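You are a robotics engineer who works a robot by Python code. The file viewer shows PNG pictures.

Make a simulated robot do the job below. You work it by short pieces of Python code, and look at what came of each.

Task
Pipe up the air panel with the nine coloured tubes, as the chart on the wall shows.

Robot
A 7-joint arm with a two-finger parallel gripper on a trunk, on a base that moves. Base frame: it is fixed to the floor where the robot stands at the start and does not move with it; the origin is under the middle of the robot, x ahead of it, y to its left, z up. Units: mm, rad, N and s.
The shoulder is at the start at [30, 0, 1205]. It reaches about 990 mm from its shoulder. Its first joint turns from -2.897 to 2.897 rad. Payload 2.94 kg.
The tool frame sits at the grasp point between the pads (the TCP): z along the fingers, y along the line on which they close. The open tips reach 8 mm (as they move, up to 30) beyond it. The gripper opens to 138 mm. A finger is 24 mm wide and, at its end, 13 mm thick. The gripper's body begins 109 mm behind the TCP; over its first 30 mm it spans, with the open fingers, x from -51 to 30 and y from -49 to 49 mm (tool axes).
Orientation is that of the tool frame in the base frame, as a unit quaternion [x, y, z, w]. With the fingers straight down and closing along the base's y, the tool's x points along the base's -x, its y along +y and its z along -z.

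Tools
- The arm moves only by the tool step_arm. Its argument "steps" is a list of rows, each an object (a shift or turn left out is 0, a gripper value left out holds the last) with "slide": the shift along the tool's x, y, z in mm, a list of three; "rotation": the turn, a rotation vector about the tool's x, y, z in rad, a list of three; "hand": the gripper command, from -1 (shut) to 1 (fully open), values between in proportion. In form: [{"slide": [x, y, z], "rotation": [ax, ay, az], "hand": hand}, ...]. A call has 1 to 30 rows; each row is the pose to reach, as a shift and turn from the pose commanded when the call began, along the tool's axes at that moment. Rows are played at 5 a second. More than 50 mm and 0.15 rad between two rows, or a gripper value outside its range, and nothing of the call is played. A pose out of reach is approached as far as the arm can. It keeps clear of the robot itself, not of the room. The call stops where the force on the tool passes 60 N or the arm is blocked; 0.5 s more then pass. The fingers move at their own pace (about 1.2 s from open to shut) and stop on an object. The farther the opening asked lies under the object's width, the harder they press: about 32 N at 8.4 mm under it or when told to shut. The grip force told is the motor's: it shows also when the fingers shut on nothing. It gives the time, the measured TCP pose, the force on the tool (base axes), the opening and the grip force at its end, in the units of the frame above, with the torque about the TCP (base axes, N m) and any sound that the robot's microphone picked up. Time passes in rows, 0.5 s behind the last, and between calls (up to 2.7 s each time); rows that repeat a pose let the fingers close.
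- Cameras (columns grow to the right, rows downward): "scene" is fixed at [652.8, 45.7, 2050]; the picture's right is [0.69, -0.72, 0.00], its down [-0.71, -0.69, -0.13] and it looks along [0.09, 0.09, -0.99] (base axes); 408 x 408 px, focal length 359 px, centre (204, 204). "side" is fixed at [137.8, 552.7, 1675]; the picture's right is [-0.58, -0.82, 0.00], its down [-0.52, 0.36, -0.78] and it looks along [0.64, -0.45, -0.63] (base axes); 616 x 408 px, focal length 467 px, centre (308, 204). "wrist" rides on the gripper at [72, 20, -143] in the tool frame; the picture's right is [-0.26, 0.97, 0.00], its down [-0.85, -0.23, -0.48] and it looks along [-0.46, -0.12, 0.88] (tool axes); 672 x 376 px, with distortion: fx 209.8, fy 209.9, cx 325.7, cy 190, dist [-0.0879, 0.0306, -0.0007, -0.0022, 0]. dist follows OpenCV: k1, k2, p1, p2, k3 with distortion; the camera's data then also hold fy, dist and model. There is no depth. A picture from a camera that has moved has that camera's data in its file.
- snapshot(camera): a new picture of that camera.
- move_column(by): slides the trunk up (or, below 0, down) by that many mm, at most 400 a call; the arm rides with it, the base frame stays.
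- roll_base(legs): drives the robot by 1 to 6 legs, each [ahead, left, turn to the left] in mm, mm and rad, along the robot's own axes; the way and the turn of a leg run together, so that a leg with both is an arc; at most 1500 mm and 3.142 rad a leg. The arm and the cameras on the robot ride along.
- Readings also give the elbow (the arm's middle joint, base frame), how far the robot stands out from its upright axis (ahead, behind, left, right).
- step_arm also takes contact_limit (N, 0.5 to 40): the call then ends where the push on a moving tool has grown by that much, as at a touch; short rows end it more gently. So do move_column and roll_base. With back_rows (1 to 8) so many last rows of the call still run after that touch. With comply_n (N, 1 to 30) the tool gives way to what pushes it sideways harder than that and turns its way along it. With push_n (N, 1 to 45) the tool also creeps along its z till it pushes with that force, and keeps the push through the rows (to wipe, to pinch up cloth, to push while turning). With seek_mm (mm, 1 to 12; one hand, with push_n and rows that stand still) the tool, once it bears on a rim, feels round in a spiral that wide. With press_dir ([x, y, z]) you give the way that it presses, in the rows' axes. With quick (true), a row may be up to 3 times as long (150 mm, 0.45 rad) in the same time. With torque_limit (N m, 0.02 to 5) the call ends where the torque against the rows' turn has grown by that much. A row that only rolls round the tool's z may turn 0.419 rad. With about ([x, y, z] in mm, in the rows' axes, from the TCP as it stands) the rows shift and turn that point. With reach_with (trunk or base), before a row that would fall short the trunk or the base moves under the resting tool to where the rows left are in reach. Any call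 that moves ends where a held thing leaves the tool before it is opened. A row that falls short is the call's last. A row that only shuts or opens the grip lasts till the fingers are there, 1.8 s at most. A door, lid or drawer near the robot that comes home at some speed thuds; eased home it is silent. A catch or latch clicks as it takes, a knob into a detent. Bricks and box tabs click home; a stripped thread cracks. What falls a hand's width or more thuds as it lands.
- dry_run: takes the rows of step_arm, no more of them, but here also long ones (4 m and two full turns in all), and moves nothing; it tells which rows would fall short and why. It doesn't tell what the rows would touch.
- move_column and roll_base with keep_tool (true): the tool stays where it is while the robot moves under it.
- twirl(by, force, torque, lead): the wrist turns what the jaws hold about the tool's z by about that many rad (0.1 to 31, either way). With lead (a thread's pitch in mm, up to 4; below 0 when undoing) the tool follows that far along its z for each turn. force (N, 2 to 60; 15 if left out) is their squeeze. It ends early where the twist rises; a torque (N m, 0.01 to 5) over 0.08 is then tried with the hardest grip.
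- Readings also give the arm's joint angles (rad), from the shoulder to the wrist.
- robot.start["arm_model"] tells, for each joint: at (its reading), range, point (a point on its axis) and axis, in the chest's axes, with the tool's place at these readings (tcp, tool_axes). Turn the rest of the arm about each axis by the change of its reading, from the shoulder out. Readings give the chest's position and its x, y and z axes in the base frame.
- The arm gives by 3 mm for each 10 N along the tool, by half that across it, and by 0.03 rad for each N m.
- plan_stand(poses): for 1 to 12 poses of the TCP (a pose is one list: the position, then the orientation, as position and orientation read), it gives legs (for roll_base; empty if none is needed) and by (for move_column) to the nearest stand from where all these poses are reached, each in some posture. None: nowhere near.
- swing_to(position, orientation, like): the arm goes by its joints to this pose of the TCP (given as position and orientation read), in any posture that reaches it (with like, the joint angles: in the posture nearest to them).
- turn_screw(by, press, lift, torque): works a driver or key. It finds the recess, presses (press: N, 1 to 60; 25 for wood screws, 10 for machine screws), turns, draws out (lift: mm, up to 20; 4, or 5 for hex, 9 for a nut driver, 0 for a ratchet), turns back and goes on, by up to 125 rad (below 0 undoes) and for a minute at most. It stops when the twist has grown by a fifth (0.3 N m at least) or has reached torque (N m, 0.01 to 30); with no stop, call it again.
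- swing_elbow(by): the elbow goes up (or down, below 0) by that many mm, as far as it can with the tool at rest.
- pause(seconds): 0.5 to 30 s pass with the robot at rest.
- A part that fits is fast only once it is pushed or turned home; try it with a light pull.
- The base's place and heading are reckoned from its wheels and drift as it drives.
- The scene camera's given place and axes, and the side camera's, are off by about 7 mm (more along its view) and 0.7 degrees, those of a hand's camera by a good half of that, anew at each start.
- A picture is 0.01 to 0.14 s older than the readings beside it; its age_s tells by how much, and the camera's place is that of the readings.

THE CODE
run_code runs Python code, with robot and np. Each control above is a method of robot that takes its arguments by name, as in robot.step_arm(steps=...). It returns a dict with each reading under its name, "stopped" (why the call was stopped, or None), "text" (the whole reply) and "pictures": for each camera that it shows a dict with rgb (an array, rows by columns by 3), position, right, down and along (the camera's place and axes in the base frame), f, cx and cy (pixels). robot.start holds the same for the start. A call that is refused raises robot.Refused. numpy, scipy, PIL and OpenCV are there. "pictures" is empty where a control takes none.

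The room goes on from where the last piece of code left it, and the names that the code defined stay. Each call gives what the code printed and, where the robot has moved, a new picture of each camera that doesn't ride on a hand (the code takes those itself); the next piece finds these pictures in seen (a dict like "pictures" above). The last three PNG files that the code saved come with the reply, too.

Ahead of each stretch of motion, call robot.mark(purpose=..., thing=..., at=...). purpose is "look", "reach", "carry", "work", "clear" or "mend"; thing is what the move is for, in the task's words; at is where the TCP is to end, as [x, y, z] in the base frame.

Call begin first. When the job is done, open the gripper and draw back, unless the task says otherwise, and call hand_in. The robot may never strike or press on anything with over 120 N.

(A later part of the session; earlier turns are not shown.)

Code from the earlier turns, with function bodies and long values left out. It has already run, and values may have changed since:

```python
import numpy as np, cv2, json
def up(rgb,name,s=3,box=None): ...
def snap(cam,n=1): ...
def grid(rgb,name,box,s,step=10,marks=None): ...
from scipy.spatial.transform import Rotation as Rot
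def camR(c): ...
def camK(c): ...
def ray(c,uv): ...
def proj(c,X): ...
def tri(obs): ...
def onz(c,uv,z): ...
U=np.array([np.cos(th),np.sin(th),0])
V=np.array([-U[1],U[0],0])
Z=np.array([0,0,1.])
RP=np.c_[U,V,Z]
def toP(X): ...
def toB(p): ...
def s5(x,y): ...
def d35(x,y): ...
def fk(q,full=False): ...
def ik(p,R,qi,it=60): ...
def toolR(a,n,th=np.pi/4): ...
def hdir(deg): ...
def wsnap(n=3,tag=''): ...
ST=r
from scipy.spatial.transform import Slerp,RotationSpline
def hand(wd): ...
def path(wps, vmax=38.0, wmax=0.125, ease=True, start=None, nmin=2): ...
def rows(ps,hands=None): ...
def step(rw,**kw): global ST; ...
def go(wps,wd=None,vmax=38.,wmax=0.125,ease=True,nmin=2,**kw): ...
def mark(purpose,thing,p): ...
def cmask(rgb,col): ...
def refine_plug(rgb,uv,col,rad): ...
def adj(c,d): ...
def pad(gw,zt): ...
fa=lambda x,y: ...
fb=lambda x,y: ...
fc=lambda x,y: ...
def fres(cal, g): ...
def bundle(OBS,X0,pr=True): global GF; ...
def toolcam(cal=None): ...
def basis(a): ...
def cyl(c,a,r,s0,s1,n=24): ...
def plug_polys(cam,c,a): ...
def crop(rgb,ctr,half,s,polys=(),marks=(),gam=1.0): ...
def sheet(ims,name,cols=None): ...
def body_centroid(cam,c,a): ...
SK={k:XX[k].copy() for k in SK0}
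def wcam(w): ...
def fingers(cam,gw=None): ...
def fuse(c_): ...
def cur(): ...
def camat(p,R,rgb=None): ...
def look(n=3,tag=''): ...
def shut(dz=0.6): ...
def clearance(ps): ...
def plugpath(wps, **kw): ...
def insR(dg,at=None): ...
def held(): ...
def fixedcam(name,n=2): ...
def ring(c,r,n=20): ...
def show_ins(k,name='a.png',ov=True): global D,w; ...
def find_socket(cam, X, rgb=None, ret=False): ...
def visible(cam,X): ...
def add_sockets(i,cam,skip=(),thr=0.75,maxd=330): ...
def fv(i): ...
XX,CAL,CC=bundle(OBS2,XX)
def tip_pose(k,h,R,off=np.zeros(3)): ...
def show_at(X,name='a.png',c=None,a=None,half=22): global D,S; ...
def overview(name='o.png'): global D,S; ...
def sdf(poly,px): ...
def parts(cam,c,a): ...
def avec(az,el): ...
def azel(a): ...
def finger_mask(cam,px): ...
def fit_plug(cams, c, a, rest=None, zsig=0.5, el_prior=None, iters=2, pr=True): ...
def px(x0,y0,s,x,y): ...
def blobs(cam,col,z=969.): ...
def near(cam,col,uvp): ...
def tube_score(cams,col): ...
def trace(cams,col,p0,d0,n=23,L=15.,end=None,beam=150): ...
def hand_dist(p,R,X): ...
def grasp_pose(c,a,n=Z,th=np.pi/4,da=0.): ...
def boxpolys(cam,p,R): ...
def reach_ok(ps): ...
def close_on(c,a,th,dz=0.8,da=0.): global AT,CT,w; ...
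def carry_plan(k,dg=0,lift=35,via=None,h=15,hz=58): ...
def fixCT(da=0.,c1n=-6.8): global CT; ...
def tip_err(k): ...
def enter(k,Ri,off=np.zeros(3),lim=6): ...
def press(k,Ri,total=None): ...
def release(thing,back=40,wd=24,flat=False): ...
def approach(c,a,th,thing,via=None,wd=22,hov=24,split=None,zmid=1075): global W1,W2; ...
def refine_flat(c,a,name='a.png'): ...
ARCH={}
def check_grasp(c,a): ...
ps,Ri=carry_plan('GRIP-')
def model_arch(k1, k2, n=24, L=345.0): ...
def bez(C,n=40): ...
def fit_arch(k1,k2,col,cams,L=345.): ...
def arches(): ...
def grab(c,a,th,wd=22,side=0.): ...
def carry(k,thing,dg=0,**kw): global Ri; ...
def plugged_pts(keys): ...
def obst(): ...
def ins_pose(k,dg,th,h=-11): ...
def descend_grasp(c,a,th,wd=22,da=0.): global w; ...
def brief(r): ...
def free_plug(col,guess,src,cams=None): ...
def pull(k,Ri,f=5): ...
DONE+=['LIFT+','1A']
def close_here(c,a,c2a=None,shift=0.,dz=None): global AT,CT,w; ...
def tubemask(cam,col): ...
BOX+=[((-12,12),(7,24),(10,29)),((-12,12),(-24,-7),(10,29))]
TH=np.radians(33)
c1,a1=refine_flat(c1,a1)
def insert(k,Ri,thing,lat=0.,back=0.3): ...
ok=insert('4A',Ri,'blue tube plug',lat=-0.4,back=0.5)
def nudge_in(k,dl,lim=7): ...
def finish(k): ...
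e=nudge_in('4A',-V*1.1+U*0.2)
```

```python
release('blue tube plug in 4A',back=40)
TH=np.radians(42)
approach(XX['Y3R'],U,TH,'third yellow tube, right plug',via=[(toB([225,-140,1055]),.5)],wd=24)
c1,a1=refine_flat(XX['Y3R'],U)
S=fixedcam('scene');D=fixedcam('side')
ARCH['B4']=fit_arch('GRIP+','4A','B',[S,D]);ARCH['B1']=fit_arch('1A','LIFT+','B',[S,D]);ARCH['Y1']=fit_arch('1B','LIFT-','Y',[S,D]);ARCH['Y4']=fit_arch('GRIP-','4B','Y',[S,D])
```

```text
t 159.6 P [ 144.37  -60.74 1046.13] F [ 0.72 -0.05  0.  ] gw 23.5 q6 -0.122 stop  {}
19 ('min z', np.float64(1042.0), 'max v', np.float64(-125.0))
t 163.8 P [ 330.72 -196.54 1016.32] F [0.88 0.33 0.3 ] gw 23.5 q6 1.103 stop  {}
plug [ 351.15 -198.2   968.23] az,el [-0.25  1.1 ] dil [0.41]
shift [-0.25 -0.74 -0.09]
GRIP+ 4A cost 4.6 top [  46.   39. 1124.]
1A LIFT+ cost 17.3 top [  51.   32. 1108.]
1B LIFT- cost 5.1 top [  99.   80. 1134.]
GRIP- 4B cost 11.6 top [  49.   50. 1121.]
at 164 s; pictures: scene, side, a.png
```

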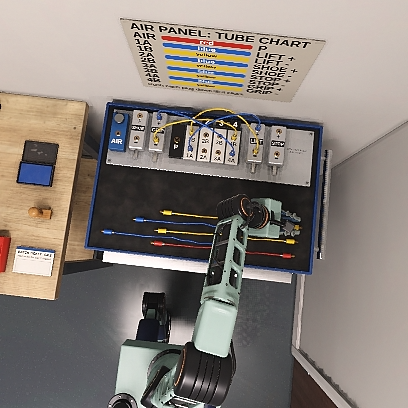

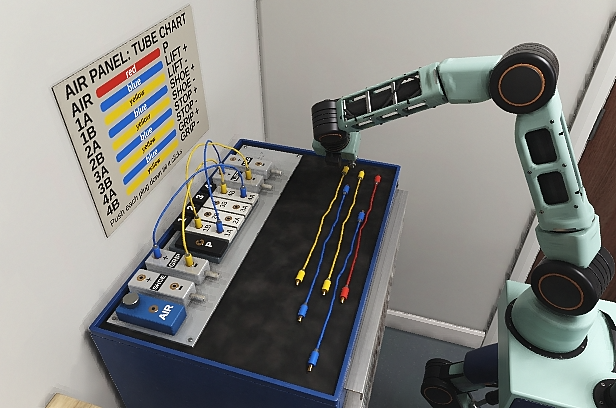

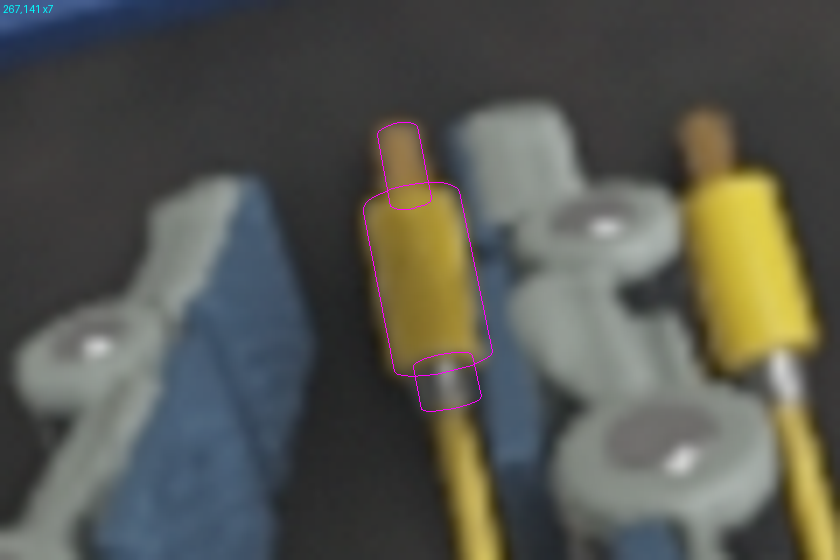

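```python
grab(c1,a1,TH,wd=24)
carry('STOP-','yellow tube plug',dg=0,via=[(toB([315,-90,1050]),0.6)],hz=50,h=13)
```

```text
t 166.4 P [ 332.31 -199.57  989.69] F [-0.32 -0.26  0.7 ] gw 23.5 q6 1.061 stop  {'a touch in row 9; it went on from row 11': ''}
grasp error [-0.01 -1.46 -2.12]
plug [ 352.72 -198.33  966.86] az,el [-0.56  0.31] dil [-0.2]
corner z 960.1 lateral -1.2 C2.a 7.9 yaw 0.6
t 167.4 P [ 332.2  -199.1   989.83] F [-0.14  0.48  0.5 ] gw 12.5 q6 1.063 stop  {'mean force': [-0.02, -0.04, 0.18]}
corner z at closing 960.2
CT [-0.29  0.   30.98] C2.a 7.803397193194184
CT [-0.38  0.   30.9 ] C2.a 7.932111162014151
19 ('min z', np.float64(1065.0), 'max v', np.float64(-65.0))
arch clearance [171. 180. 188. 193. 198. 196. 187. 177. 165. 151. 136. 121. 105.  89.  73.  59.  48.  42.  39.]
t 171.7 P [ 280.05   -9.02 1054.15] F [-0.88 -0.33  0.  ] gw 12.5 q6 0.372 stop  {}
tip-socket [ 3.24  2.08 14.74] axis [ 0.    0.01 -1.  ]
at 172 s; pictures: scene, side, g.png, a.png
```

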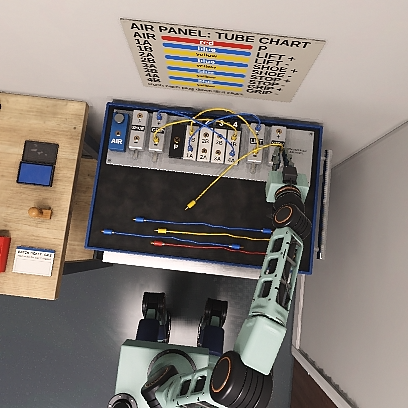

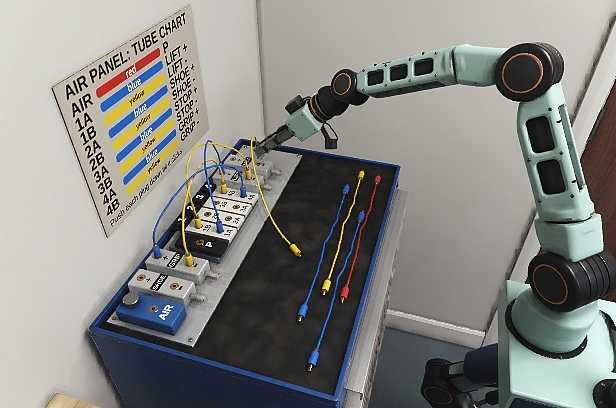

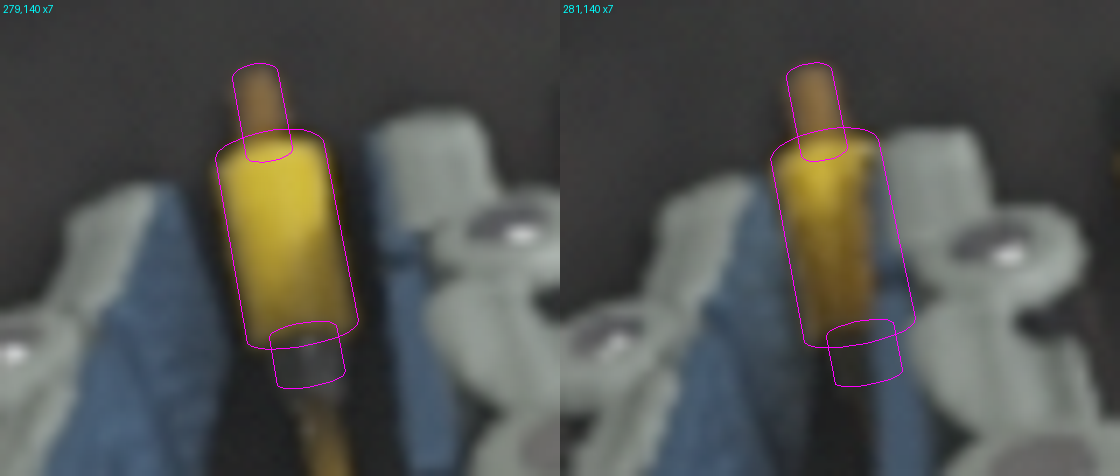

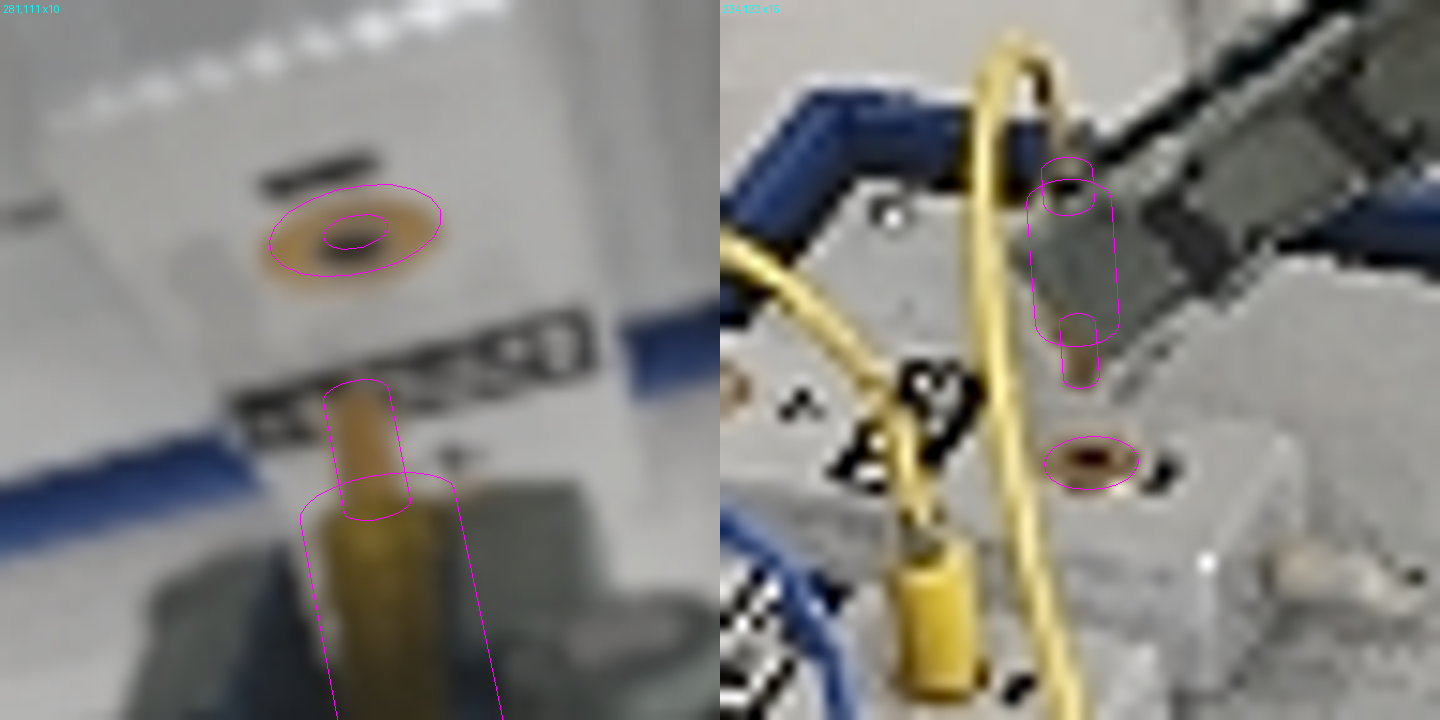

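```python
ok=insert('STOP-',Ri,'yellow tube plug',lat=-0.6,back=0.0);print(ok)
if not ok: show_ins('STOP-',ov=False)
overview()
```

```text
t 172.5 P [ 277.99  -10.5  1044.83] F [-0.19 -0.74 -0.5 ] gw 12.5 q6 0.361 stop  {}
tip [1.09 0.17 5.19]
t 174.3 P [ 276.38  -11.19 1033.7 ] F [1.3  0.39 4.4 ] gw 12.5 q6 0.319 stop  {}
tip [-0.13 -0.24 -5.79]
t 176.2 P [ 276.79  -12.3  1027.07] F [ 0.57  3.21 18.7 ] gw 12.5 q6 0.267 stop  {'heard': 'snap'}
tip [  0.37  -0.18 -11.77] heard snap
t 177.2 P [ 277.84  -11.2  1028.02] F [ 1.42  3.83 -4.7 ] gw 12.5 q6 0.325 stop  {}
tip [  0.87  -0.59 -11.64]
True
at 177 s; pictures: scene, side, o.png
```

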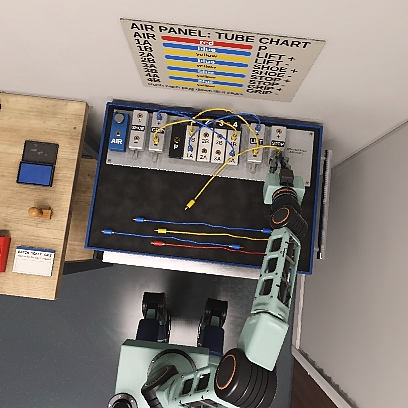

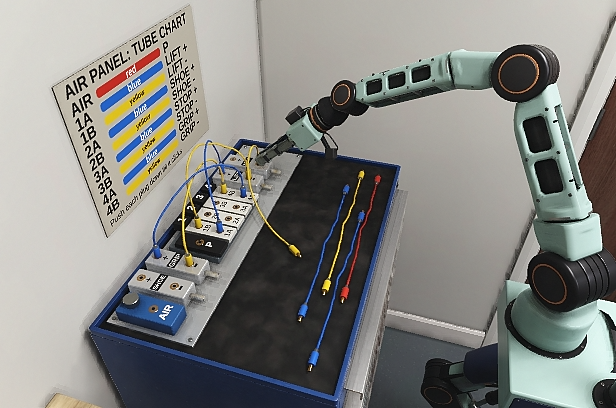

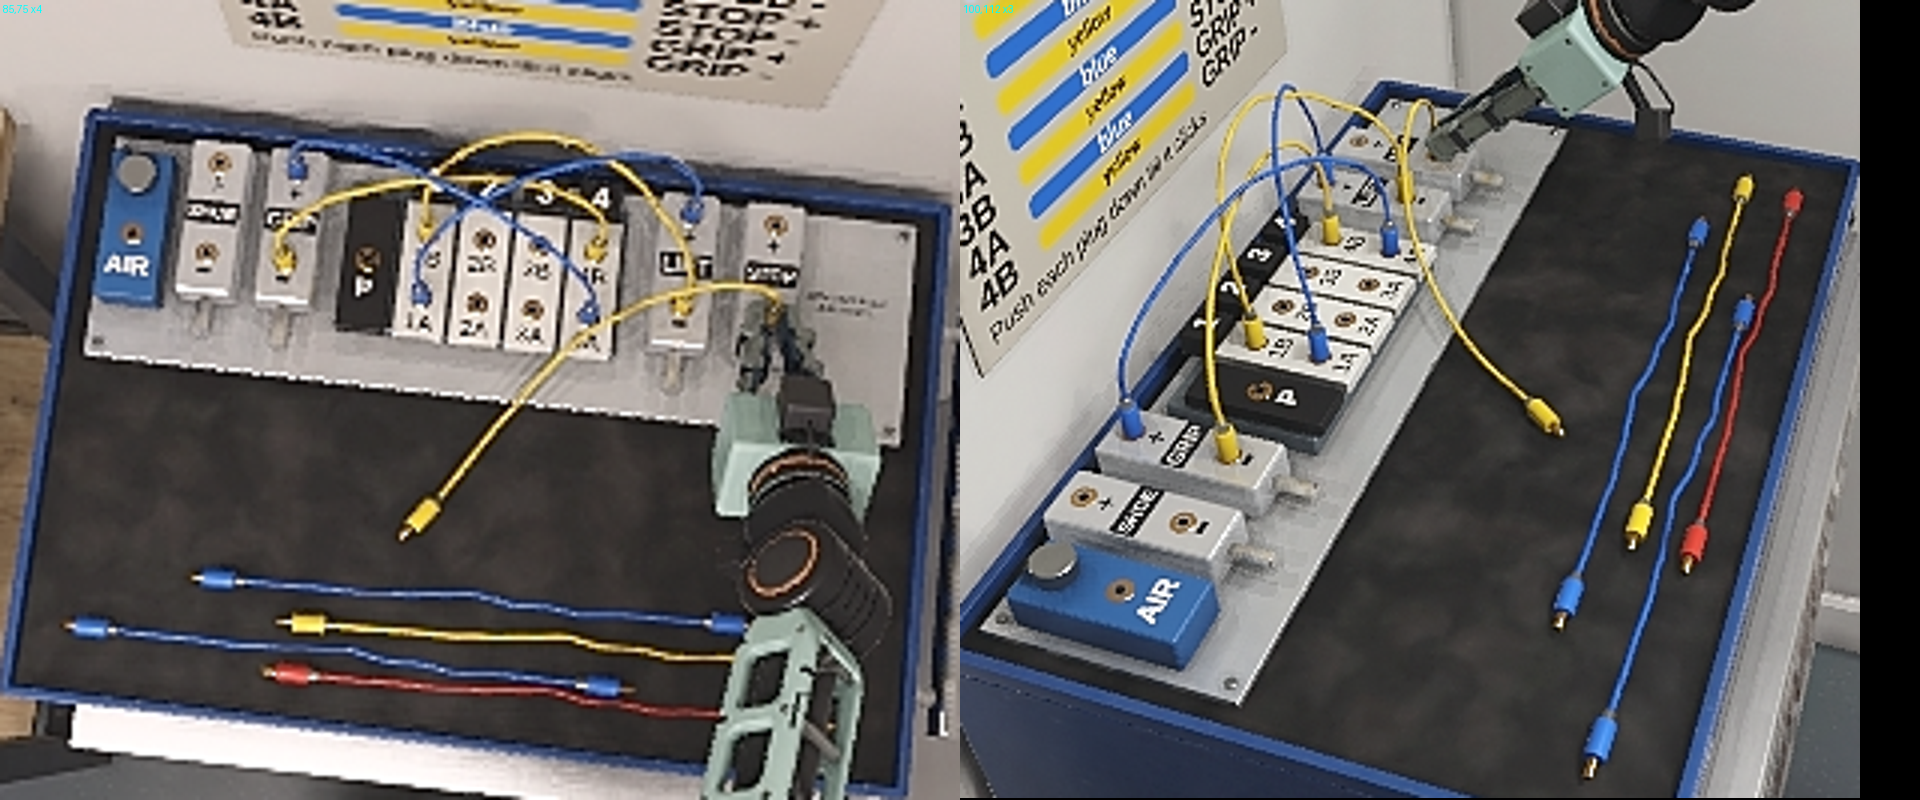

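```python
ARCH['B1']=fit_arch('1A','LIFT+','B',[S,D],L=350)
print(toP(ARCH['B1'][:16:2]).round().T);print(toP(ARCH['B4'][-16::2]).round().T)
BOX[3]=((-14,14),(7,38),(-109,-55));BOX[4]=((-14,14),(-38,-7),(-109,-55));BOX[6]=((-13,13),(7,30),(-55,10));BOX[7]=((-13,13),(-30,-7),(-55,10))
for t_ in(30,35):
    for dg in(-24,-16,-8,0):
        print(t_,dg,[hand_dist(*ins_pose('3B',dg,np.radians(t_),h),obst()).min().round() for h in(-11,13,25)])
c1,a1=free_plug('Y',[35,-160],'STOP-');a1=avec(azel(a1)[0],0)
TH=np.radians(32)
pg,Rg=grasp_pose(c1,a1,th=TH);print(hand_dist(pg,Rg,obst()).round())
p,R=cur();sl=Slerp([0,1],Rot.from_matrix([R,Rg]))
via=[(toB([170,-140,1080]),.5)]
ps,s=path([(p-R[:,2]*45,R)]+[(v,sl(f).as_matrix()) for v,f in via]+[(pg+Z*24,Rg)]);print(np.array([hand_dist(*x,obst()).min() for x in ps]).round())
assert reach_ok(ps+[(pg,Rg)])
release('yellow tube plug in STOP -',back=45)
approach(c1,a1,TH,'third yellow tube, free plug',via=via,wd=24)
c1,a1=refine_flat(c1,a1)
```

```text
1A LIFT+ cost 12.8 top [  43.   25. 1111.]
[[  17.   18.   22.   28.   37.   50.   65.   83.]
 [   0.    1.    5.   11.   20.   31.   44.   58.]
 [1026. 1059. 1084. 1101. 1109. 1111. 1106. 1097.]]
[[  63.   80.   96.  110.  122.  132.  139.  143.]
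 [  32.   25.   18.   12.    7.    3.    0.   -1.]
 [1123. 1119. 1113. 1103. 1091. 1076. 1058. 1038.]]
30 -24 [np.float64(11.0), np.float64(17.0), np.float64(13.0)]
30 -16 [np.float64(11.0), np.float64(13.0), np.float64(7.0)]
30 -8 [np.float64(11.0), np.float64(7.0), np.float64(2.0)]
30 0 [np.float64(5.0), np.float64(2.0), np.float64(-1.0)]
35 -24 [np.float64(11.0), np.float64(15.0), np.float64(10.0)]
35 -16 [np.float64(11.0), np.float64(12.0), np.float64(6.0)]
35 -8 [np.float64(11.0), np.float64(6.0), np.float64(1.0)]
35 0 [np.float64(7.0), np.float64(0.0), np.float64(-5.0)]
plug [  34.66 -159.84  967.83] az,el [-127.09    0.81] dil [-0.09 -0.28]
[ 48.  42. 120.  81. 107.  37.  95. 127. 124. 146.]
[  8.  39.  58.  79.  95. 108. 111. 114. 117. 123. 114.  95.  76.  58.  49.]
t 178.5 P [ 276.92  -45.16 1058.73] F [-0.07  0.56 -0.4 ] gw 23.5 q6 0.358 stop  {}
14 ('min z', np.float64(1087.0), 'max v', np.float64(46.0))
t 181.6 P [  43.33 -149.19 1017.66] F [-0.72  0.05  0.  ] gw 23.5 q6 1.911 stop  {}
plug [  35.14 -160.31  968.17] az,el [-126.68    0.62] dil [0.08]
shift [ 0.48 -0.47  0.33]
at 182 s; pictures: scene, side, a.png
```

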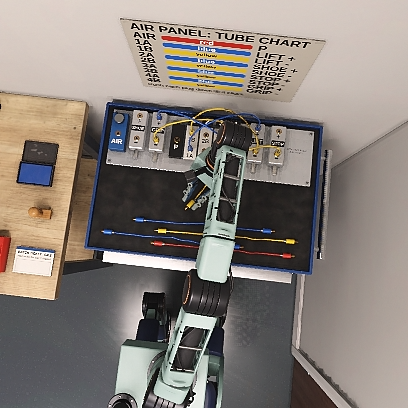

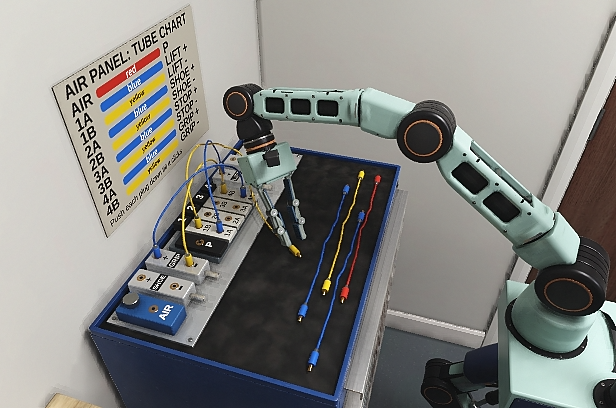

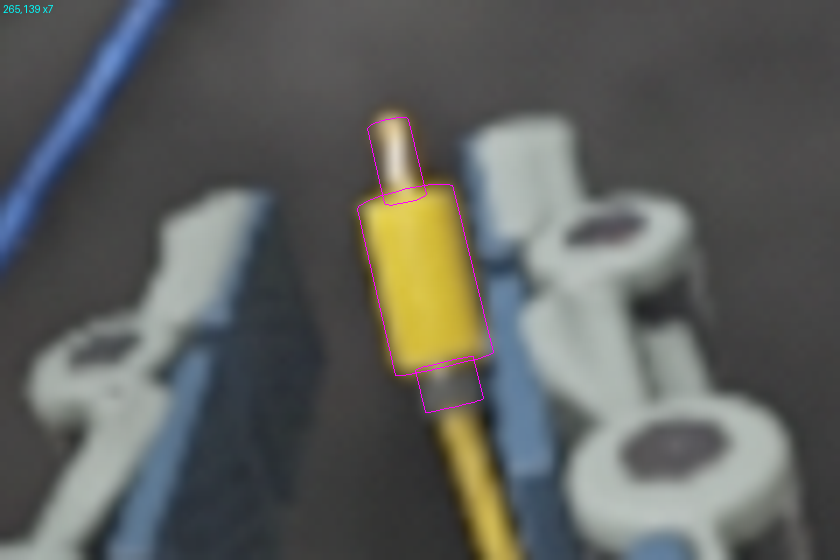

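```python
grab(c1,a1,TH,wd=24)
carry('3B','yellow tube plug',dg=-20,via=[(toB([48,-100,1040]),0.62),(SK['3B']+hdir(-20)*85+Z*44,0.95)],hz=41,h=13)
```

```text
t 184.6 P [  46.28 -146.14  991.01] F [-0.09  0.7   0.3 ] gw 23.5 q6 1.861 stop  {'a touch in row 10; it went on from row 11': ''}
grasp error [ 1.55  1.31 -2.11]
plug [  35.04 -160.12  967.35] az,el [-126.5    2.3] dil [-0.17]
corner z 960.1 lateral 0.7 C2.a 7.7 yaw 0.1
t 185.5 P [  46.27 -146.15  990.91] F [ 0.09 -0.7   0.3 ] gw 13.0 q6 1.861 stop  {'mean force': [-0.12, 0.21, 0.05]}
corner z at closing 960.0
CT [ 2.12  0.   30.18] C2.a 7.722016965915584
CT [ 2.13  0.   30.19] C2.a 7.710562190229546
16 ('min z', np.float64(1038.0), 'max v', np.float64(37.0))
arch clearance [ 52.  81.  96. 110. 114. 107.  98.  88.  78.  68.  57.  46.  38.  29.  14.  14.]
t 189.2 P [  93.9    26.11 1052.41] F [-0.86 -0.47 -0.1 ] gw 13.0 q6 0.284 stop  {}
tip-socket [ 0.17 -0.45 15.23] axis [ 0.  0. -1.]
at 189 s; pictures: scene, side, g.png, a.png
```

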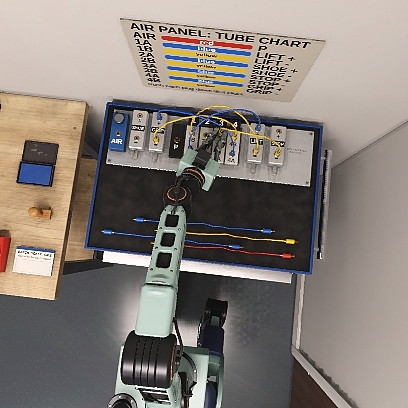

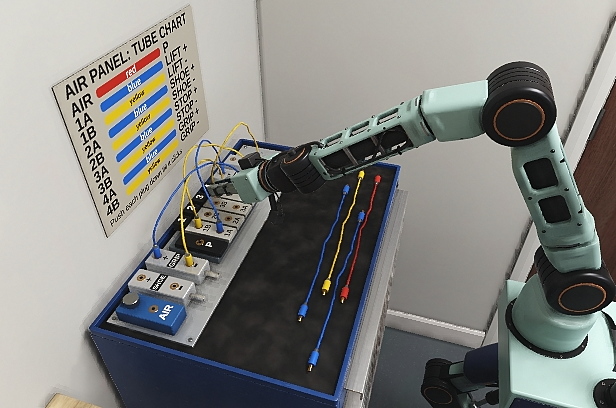

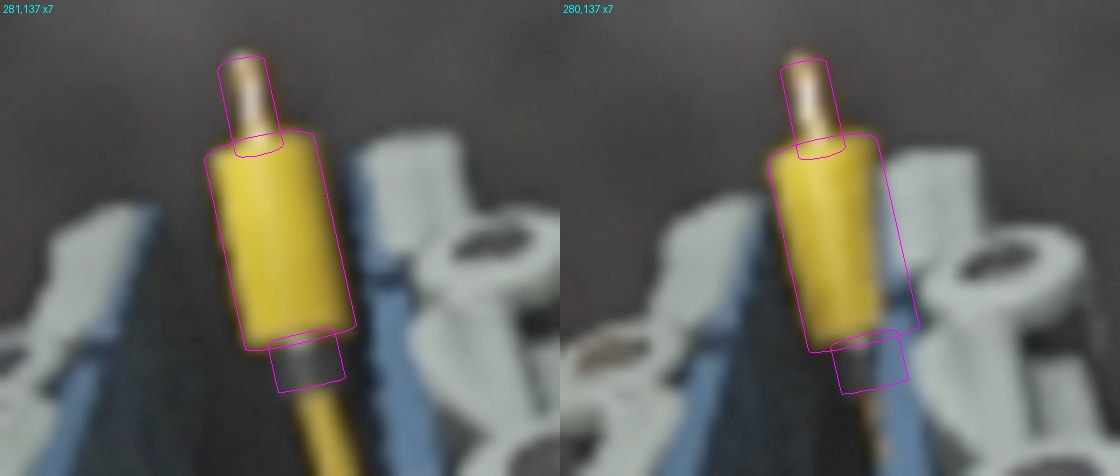

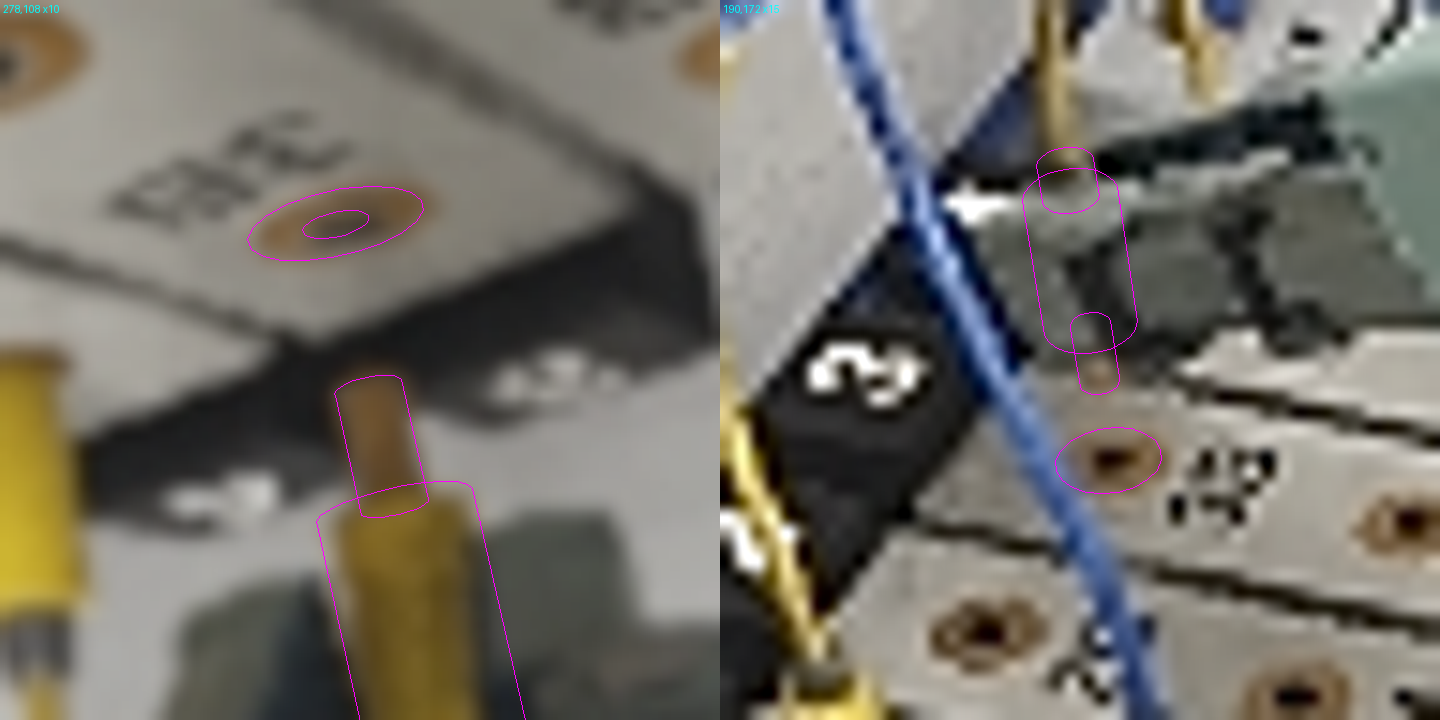

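```python
ok=insert('3B',Ri,'yellow tube plug',lat=0.5,back=0.3);print(ok)
if not ok: show_ins('3B',ov=False)
overview()
```

```text
t 191.8 P [  93.35   25.1  1032.76] F [ 2.5  -1.66  1.8 ] gw 13.0 q6 0.298 stop stopped in row 10: the force on the tool changed by as much  {}
tip [-0.17 -1.19 -4.22]
t 193.7 P [  92.93   25.37 1025.34] F [ 2.07 -1.08 19.9 ] gw 13.0 q6 0.328 stop  {'heard': 'snap'}
tip [ -0.44   0.04 -11.05] heard snap
t 194.8 P [  93.12   25.97 1026.21] F [ 2.04  0.2  -3.9 ] gw 13.0 q6 0.286 stop  {}
tip [ -0.76  -0.7  -11.06]
True
at 195 s; pictures: scene, side, o.png
```

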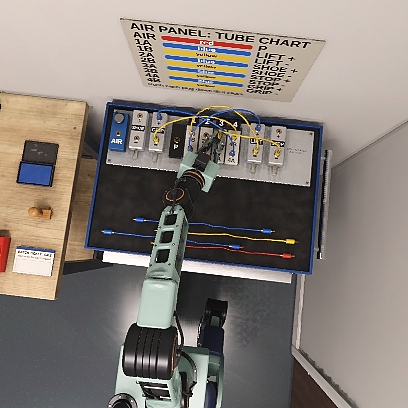

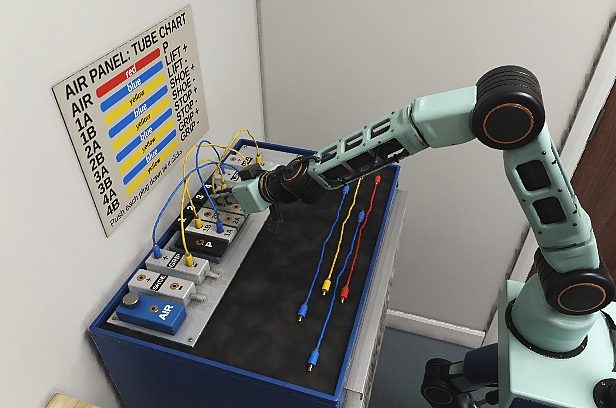

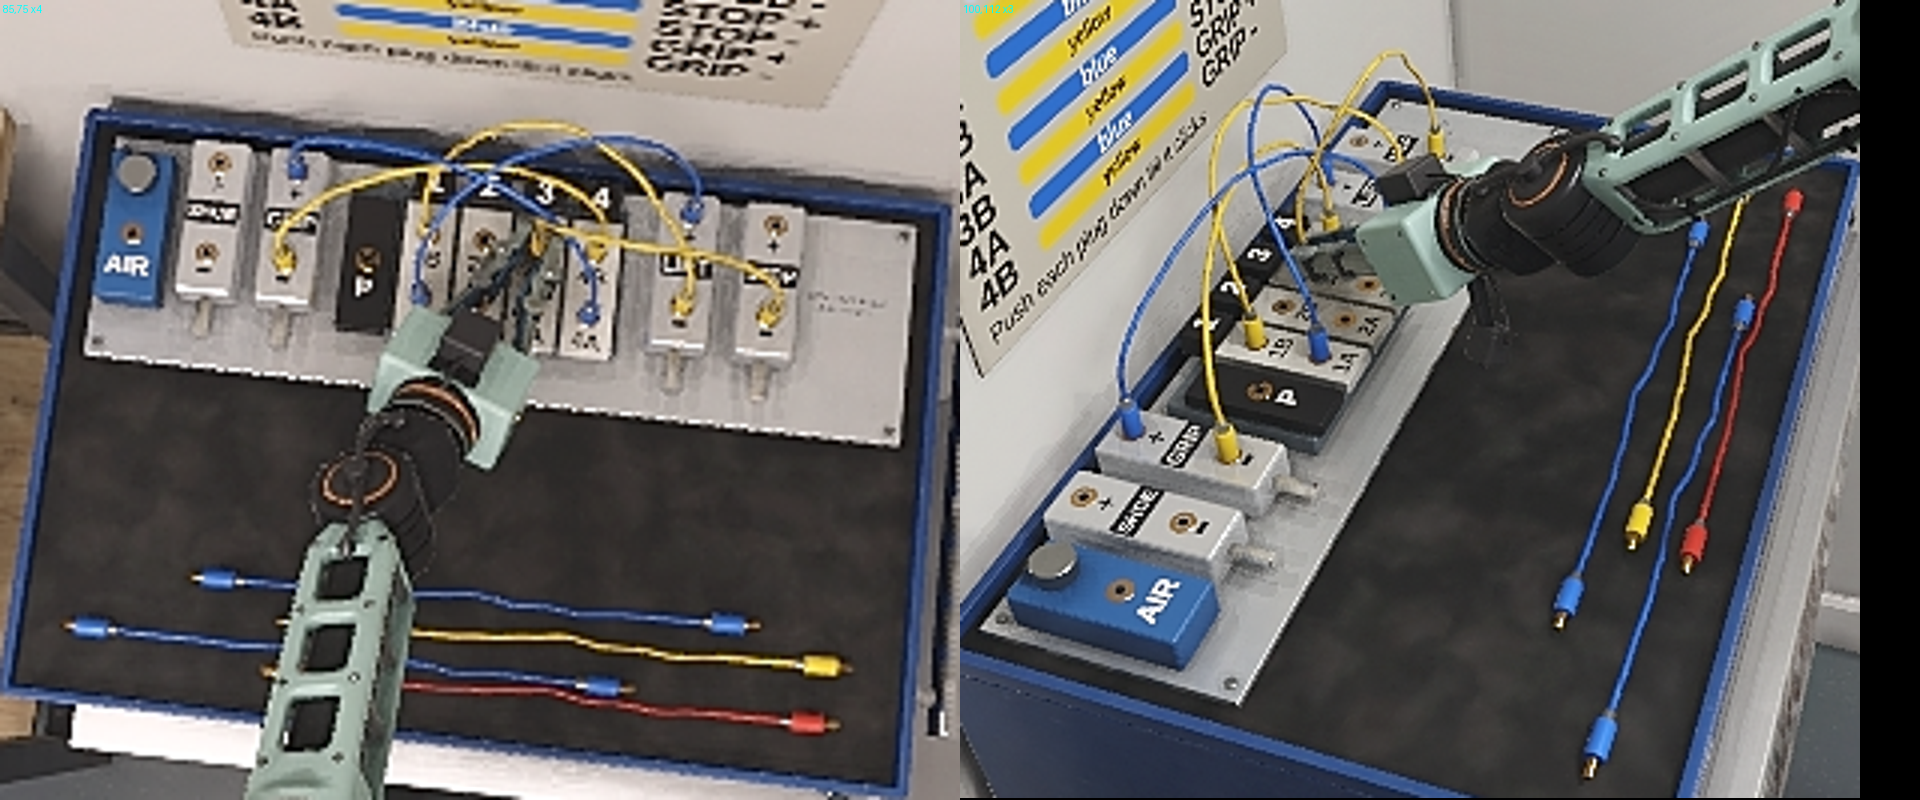

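```python
def release(thing,back=40,wd=24,rise=None):
    p,R=cur();F=ST['contact_force'][2];d=-R[:,2]
    if rise is not None:
        d=d*[1,1,0];d/=np.linalg.norm(d);d=d+Z*rise;d/=np.linalg.norm(d)
    mark('clear',thing,p+d*back);dz=Z*min(F,0)*0.5
    fr=[.35,1] if back<=62 else [.2,.55,1]
    step(rows([(p+dz,R),(p+dz,R)]+[(p+dz+d*back*f,R) for f in fr],[hand(wd)]*(2+len(fr))))
for t_,dg in[(30,30),(30,34),(34,30),(27,34)]:
    print(t_,dg,reach_ok([ins_pose('STOP+',dg,np.radians(t_),h) for h in(28,13,-30)]))
release('yellow tube plug in 3B',back=85,wd=21,rise=0.35)
TH=np.radians(42)
approach(XX['B3L'],-U,TH,'third blue tube, left plug',via=[(toB([0,-140,1058]),.5)],wd=24)
c1,a1=refine_flat(XX['B3L'],-U)
```

```text
30 30 True
30 34 True
34 30 True
27 34 True
t 196.2 P [  68.05  -49.63 1057.96] F [-0.04  0.28 -0.5 ] gw 20.9 q6 0.367 stop  {}
18 ('min z', np.float64(1052.0), 'max v', np.float64(-106.0))
t 200.2 P [ -95.54 -222.1  1012.85] F [-0.27 -0.68  0.3 ] gw 23.5 q6 1.161 stop  {}
plug [-111.29 -224.    968.03] az,el [-179.13    0.15] dil [-0.06]
shift [ 0.71 -1.06 -0.38]
at 200 s; pictures: scene, side, a.png
```

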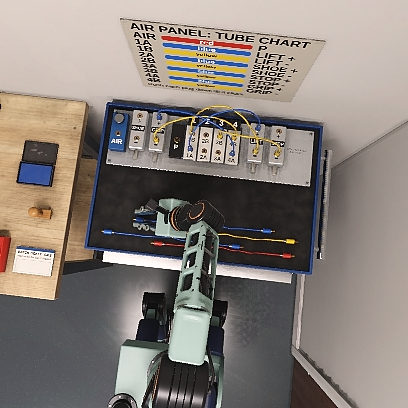

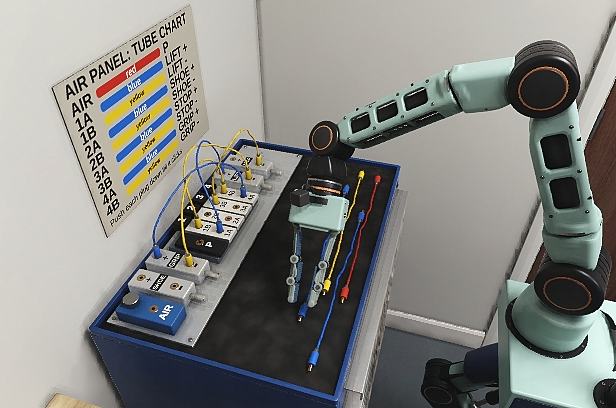

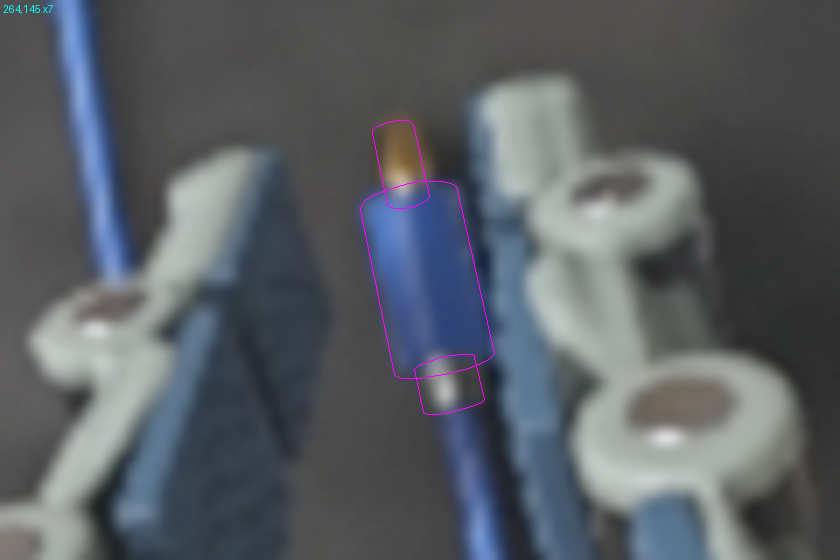

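```python
S=fixedcam('scene');D=fixedcam('side')
ARCH['Y3']=fit_arch('3B','STOP-','Y',[S,D]);ARCH['B4']=fit_arch('GRIP+','4A','B',[S,D]);ARCH['B1']=fit_arch('1A','LIFT+','B',[S,D],L=350)
grab(c1,a1,TH,wd=24)
carry('3A','blue tube plug',dg=-4,via=[(toB([10,-135,1045]),0.55),(SK['3A']+hdir(-4)*50+Z*46,0.94)],hz=43,h=13)
```

```text
3B STOP- cost 9.9 top [ 157.    7. 1148.]
GRIP+ 4A cost 12.2 top [  56.   55. 1118.]
1A LIFT+ cost 11.3 top [ 104.   74. 1133.]
t 202.9 P [ -94.6  -225.01  990.06] F [-0.09  0.7   0.9 ] gw 23.5 q6 1.126 stop  {'a touch in row 9; it went on from row 10': ''}
grasp error [-2.13 -1.3  -1.55]
plug [-112.99 -224.8   967.56] az,el [-178.92    1.73] dil [-0.52]
corner z 960.5 lateral 0.5 C2.a 10.0 yaw -0.3
t 203.9 P [ -94.63 -224.98  990.01] F [-0.02 -0.36 -0.5 ] gw 12.4 q6 1.126 stop  {'mean force': [0.02, -0.15, -0.11]}
corner z at closing 960.5
CT [-2.15  0.   29.67] C2.a 10.022419917431419
CT [-2.13  0.   29.68] C2.a 10.002653701083048
19 ('min z', np.float64(1065.0), 'max v', np.float64(-77.0))
arch clearance [180. 187. 192. 193. 192. 182. 165. 148. 131. 117. 107.  99.  93.  89.  85.  69.  46.  18.  17.]
t 208.2 P [  98.94  -21.8  1054.17] F [ 0.68 -0.27  0.8 ] gw 12.4 q6 0.182 stop  {}
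tip-socket [-1.36  2.41 16.62] axis [-0.  0. -1.]
at 208 s; pictures: scene, side, g.png, a.png
```

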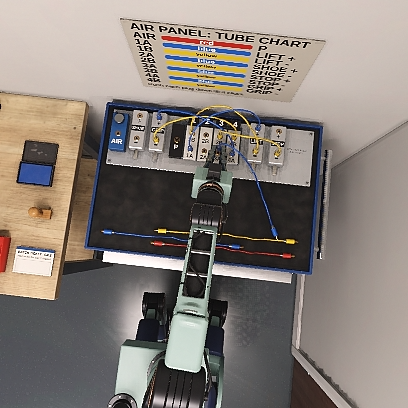

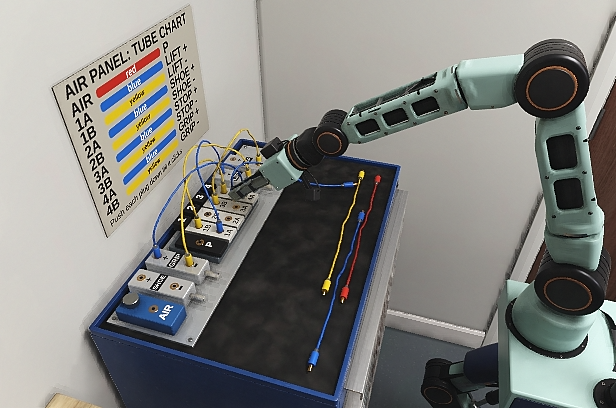

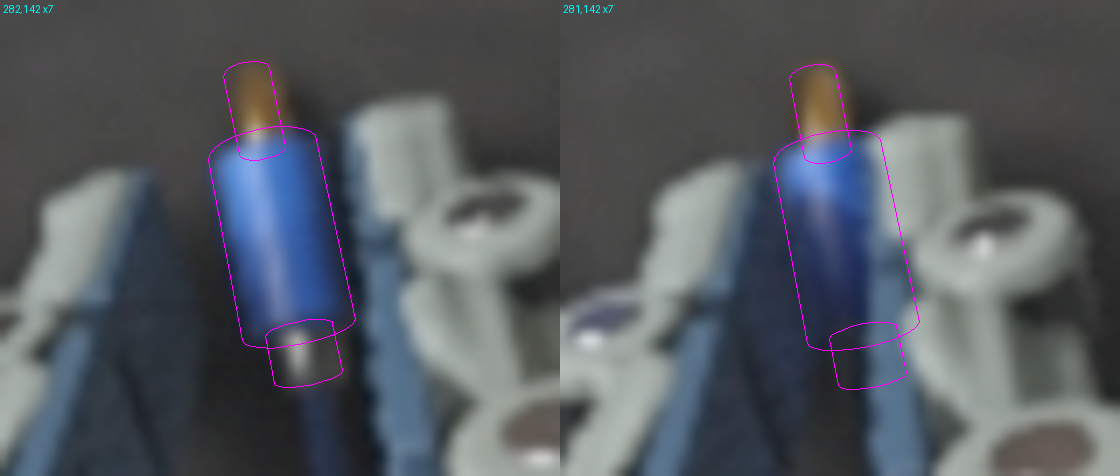

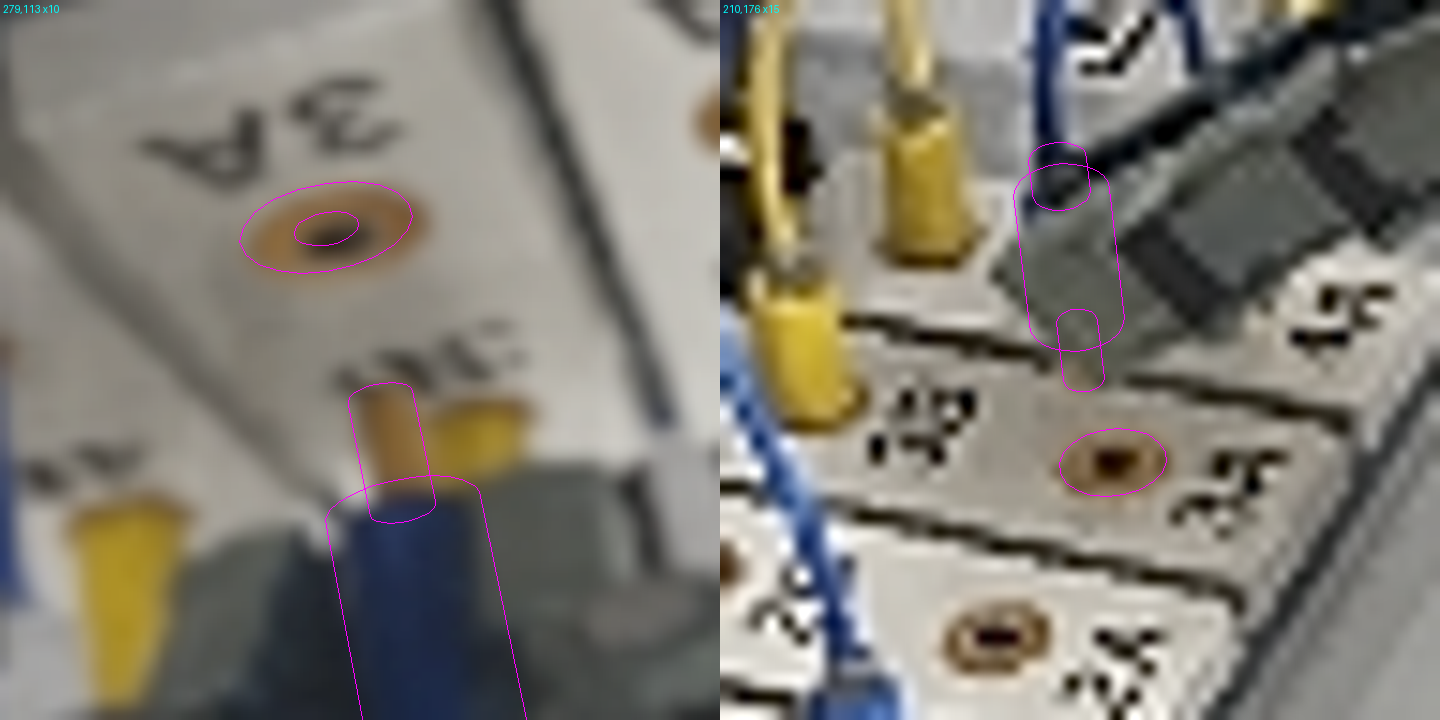

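```python
ok=insert('3A',Ri,'blue tube plug',lat=0.3,back=0.2);print(ok)
if not ok: show_ins('3A',ov=False)
overview()
```

```text
t 208.9 P [ 100.11  -23.8  1043.5 ] F [-0.36  0.52 -0.2 ] gw 12.4 q6 0.154 stop  {}
tip [-0.2   0.33  5.91]
t 210.5 P [  99.82  -25.32 1032.21] F [-1.03 -0.85  5.1 ] gw 12.4 q6 0.124 stop  {}
tip [-0.24 -1.21 -5.39]
t 212.3 P [  99.64  -26.54 1025.2 ] F [-0.2  -1.74 19.8 ] gw 12.4 q6 0.059 stop  {'heard': 'snap'}
tip [ -0.28  -1.3  -11.73] heard snap
t 213.3 P [ 100.17  -24.96 1026.42] F [-1.25  2.97 -4.8 ] gw 12.4 q6 0.127 stop  {}
tip [  0.04  -1.25 -11.4 ]
True
at 213 s; pictures: scene, side, o.png
```

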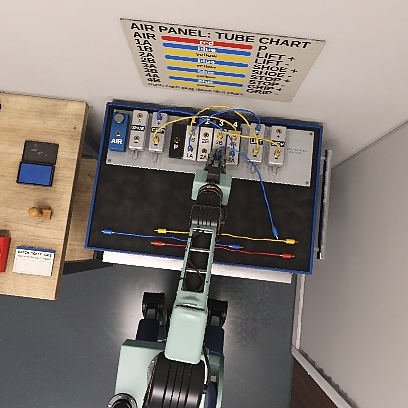

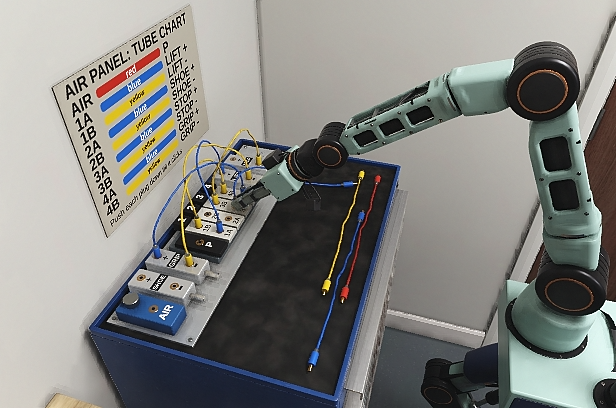

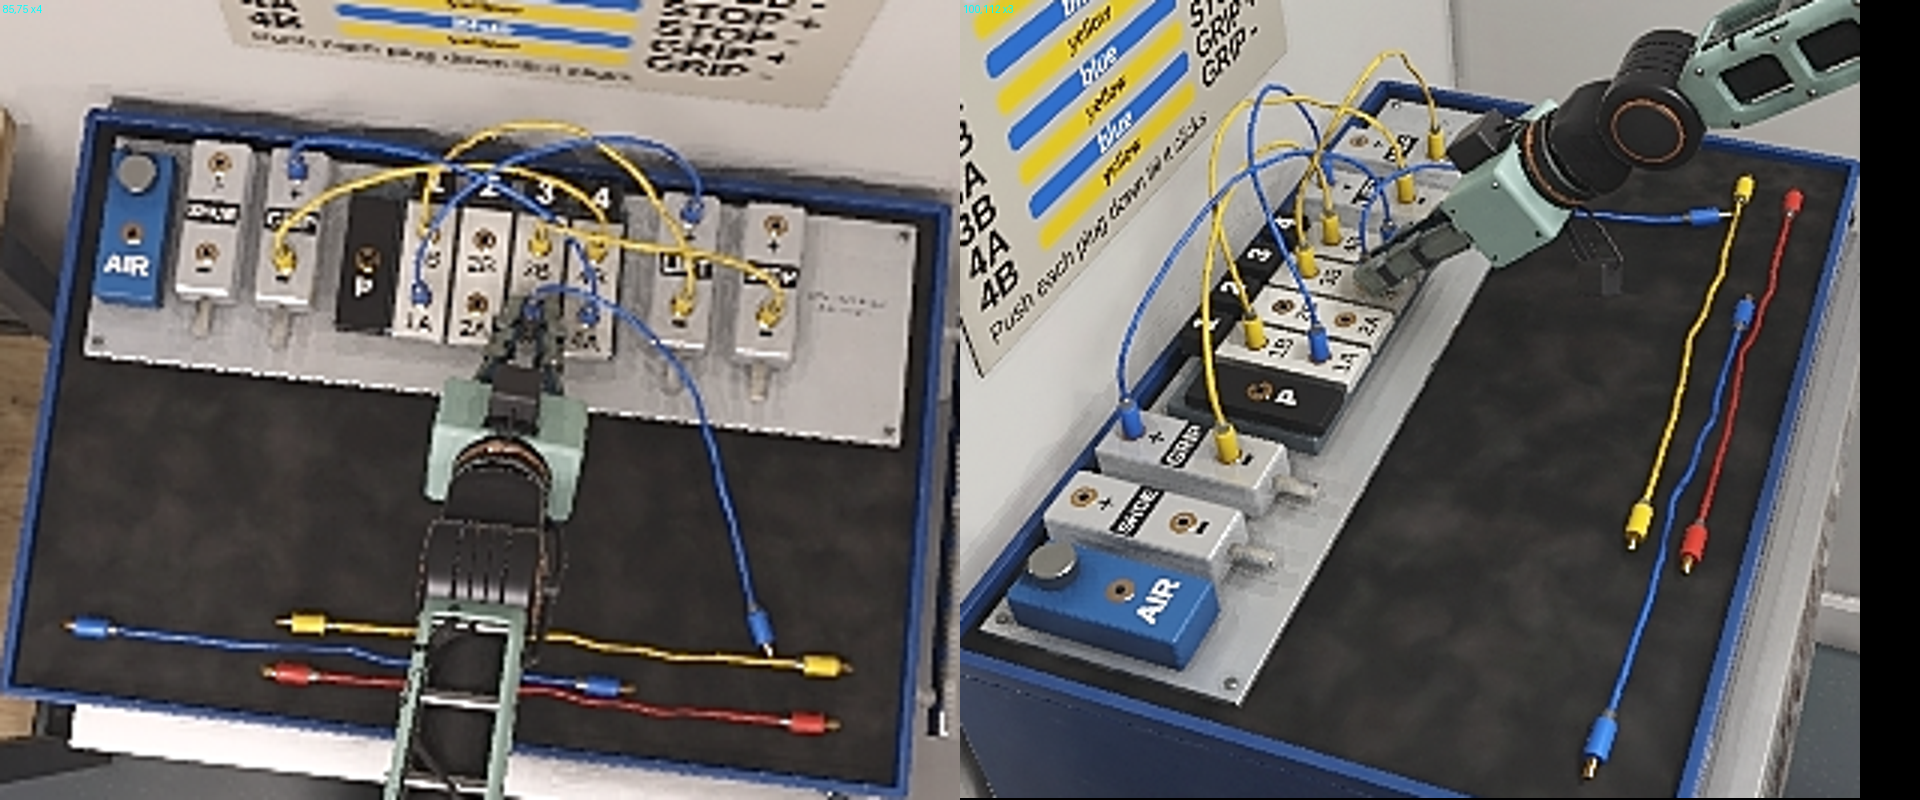

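```python
c1,a1=free_plug('B',[295,-218],'3A');a1=avec(azel(a1)[0],0)
tb=trace([S,D],'B',c1-a1*18,-a1,end=SK['3A']+Z*30);print(toP(tb[::2]).round().T)
TH=np.radians(31)
pg,Rg=grasp_pose(c1,a1,th=TH);print(hand_dist(pg,Rg,obst()).round(),hand_dist(pg,Rg,tb).round())
p,R=cur();sl=Slerp([0,1],Rot.from_matrix([R,Rg]))
via=[(toB([185,-150,1080]),.45)]
ps,s=path([(p-R[:,2]*50,R)]+[(v,sl(f).as_matrix()) for v,f in via]+[(pg+Z*24,Rg)]);print(np.array([hand_dist(*x,np.vstack([obst(),tb])).min() for x in ps]).round())
assert reach_ok(ps+[(pg,Rg)])
release('blue tube plug in 3A',back=50,wd=22)
approach(c1,a1,TH,'third blue tube, free plug',via=via,wd=24)
c1,a1=refine_flat(c1,a1)
```

```text
plug [ 295.47 -218.41  968.43] az,el [-67.71   2.95] dil [ 0.13 -0.09]
[[ 289.  279.  269.  258.  247.  234.  221.  200.  176.  149.  121.   95.]
 [-202. -173. -145. -119.  -95.  -71.  -48.  -29.  -12.    1.    7.   -5.]
 [ 968.  966.  969.  978.  991. 1005. 1018. 1027. 1033. 1037. 1042. 1049.]]
[107.  92. 194. 159. 146.  82. 177. 164. 208. 199.] [ 88.  75. 169.  68.  67. 111.  12.  12.   8.   8.]
[ 8. 24. 47. 70. 81. 81. 81. 81. 78. 71. 58. 42. 24. 21.]
t 214.7 P [  98.47  -61.67 1059.34] F [ 0.03 -0.78 -0.1 ] gw 21.6 q6 0.166 stop  {}
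13 ('min z', np.float64(1089.0), 'max v', np.float64(2.0))
t 217.8 P [ 291.05 -207.97 1019.38] F [1.18 0.23 0.3 ] gw 24.2 q6 1.826 stop  {}
plug [ 296.42 -218.36  968.41] az,el [-66.55   1.79] dil [0.14]
shift [ 0.95  0.05 -0.02]
at 218 s; pictures: scene, side, a.png
```

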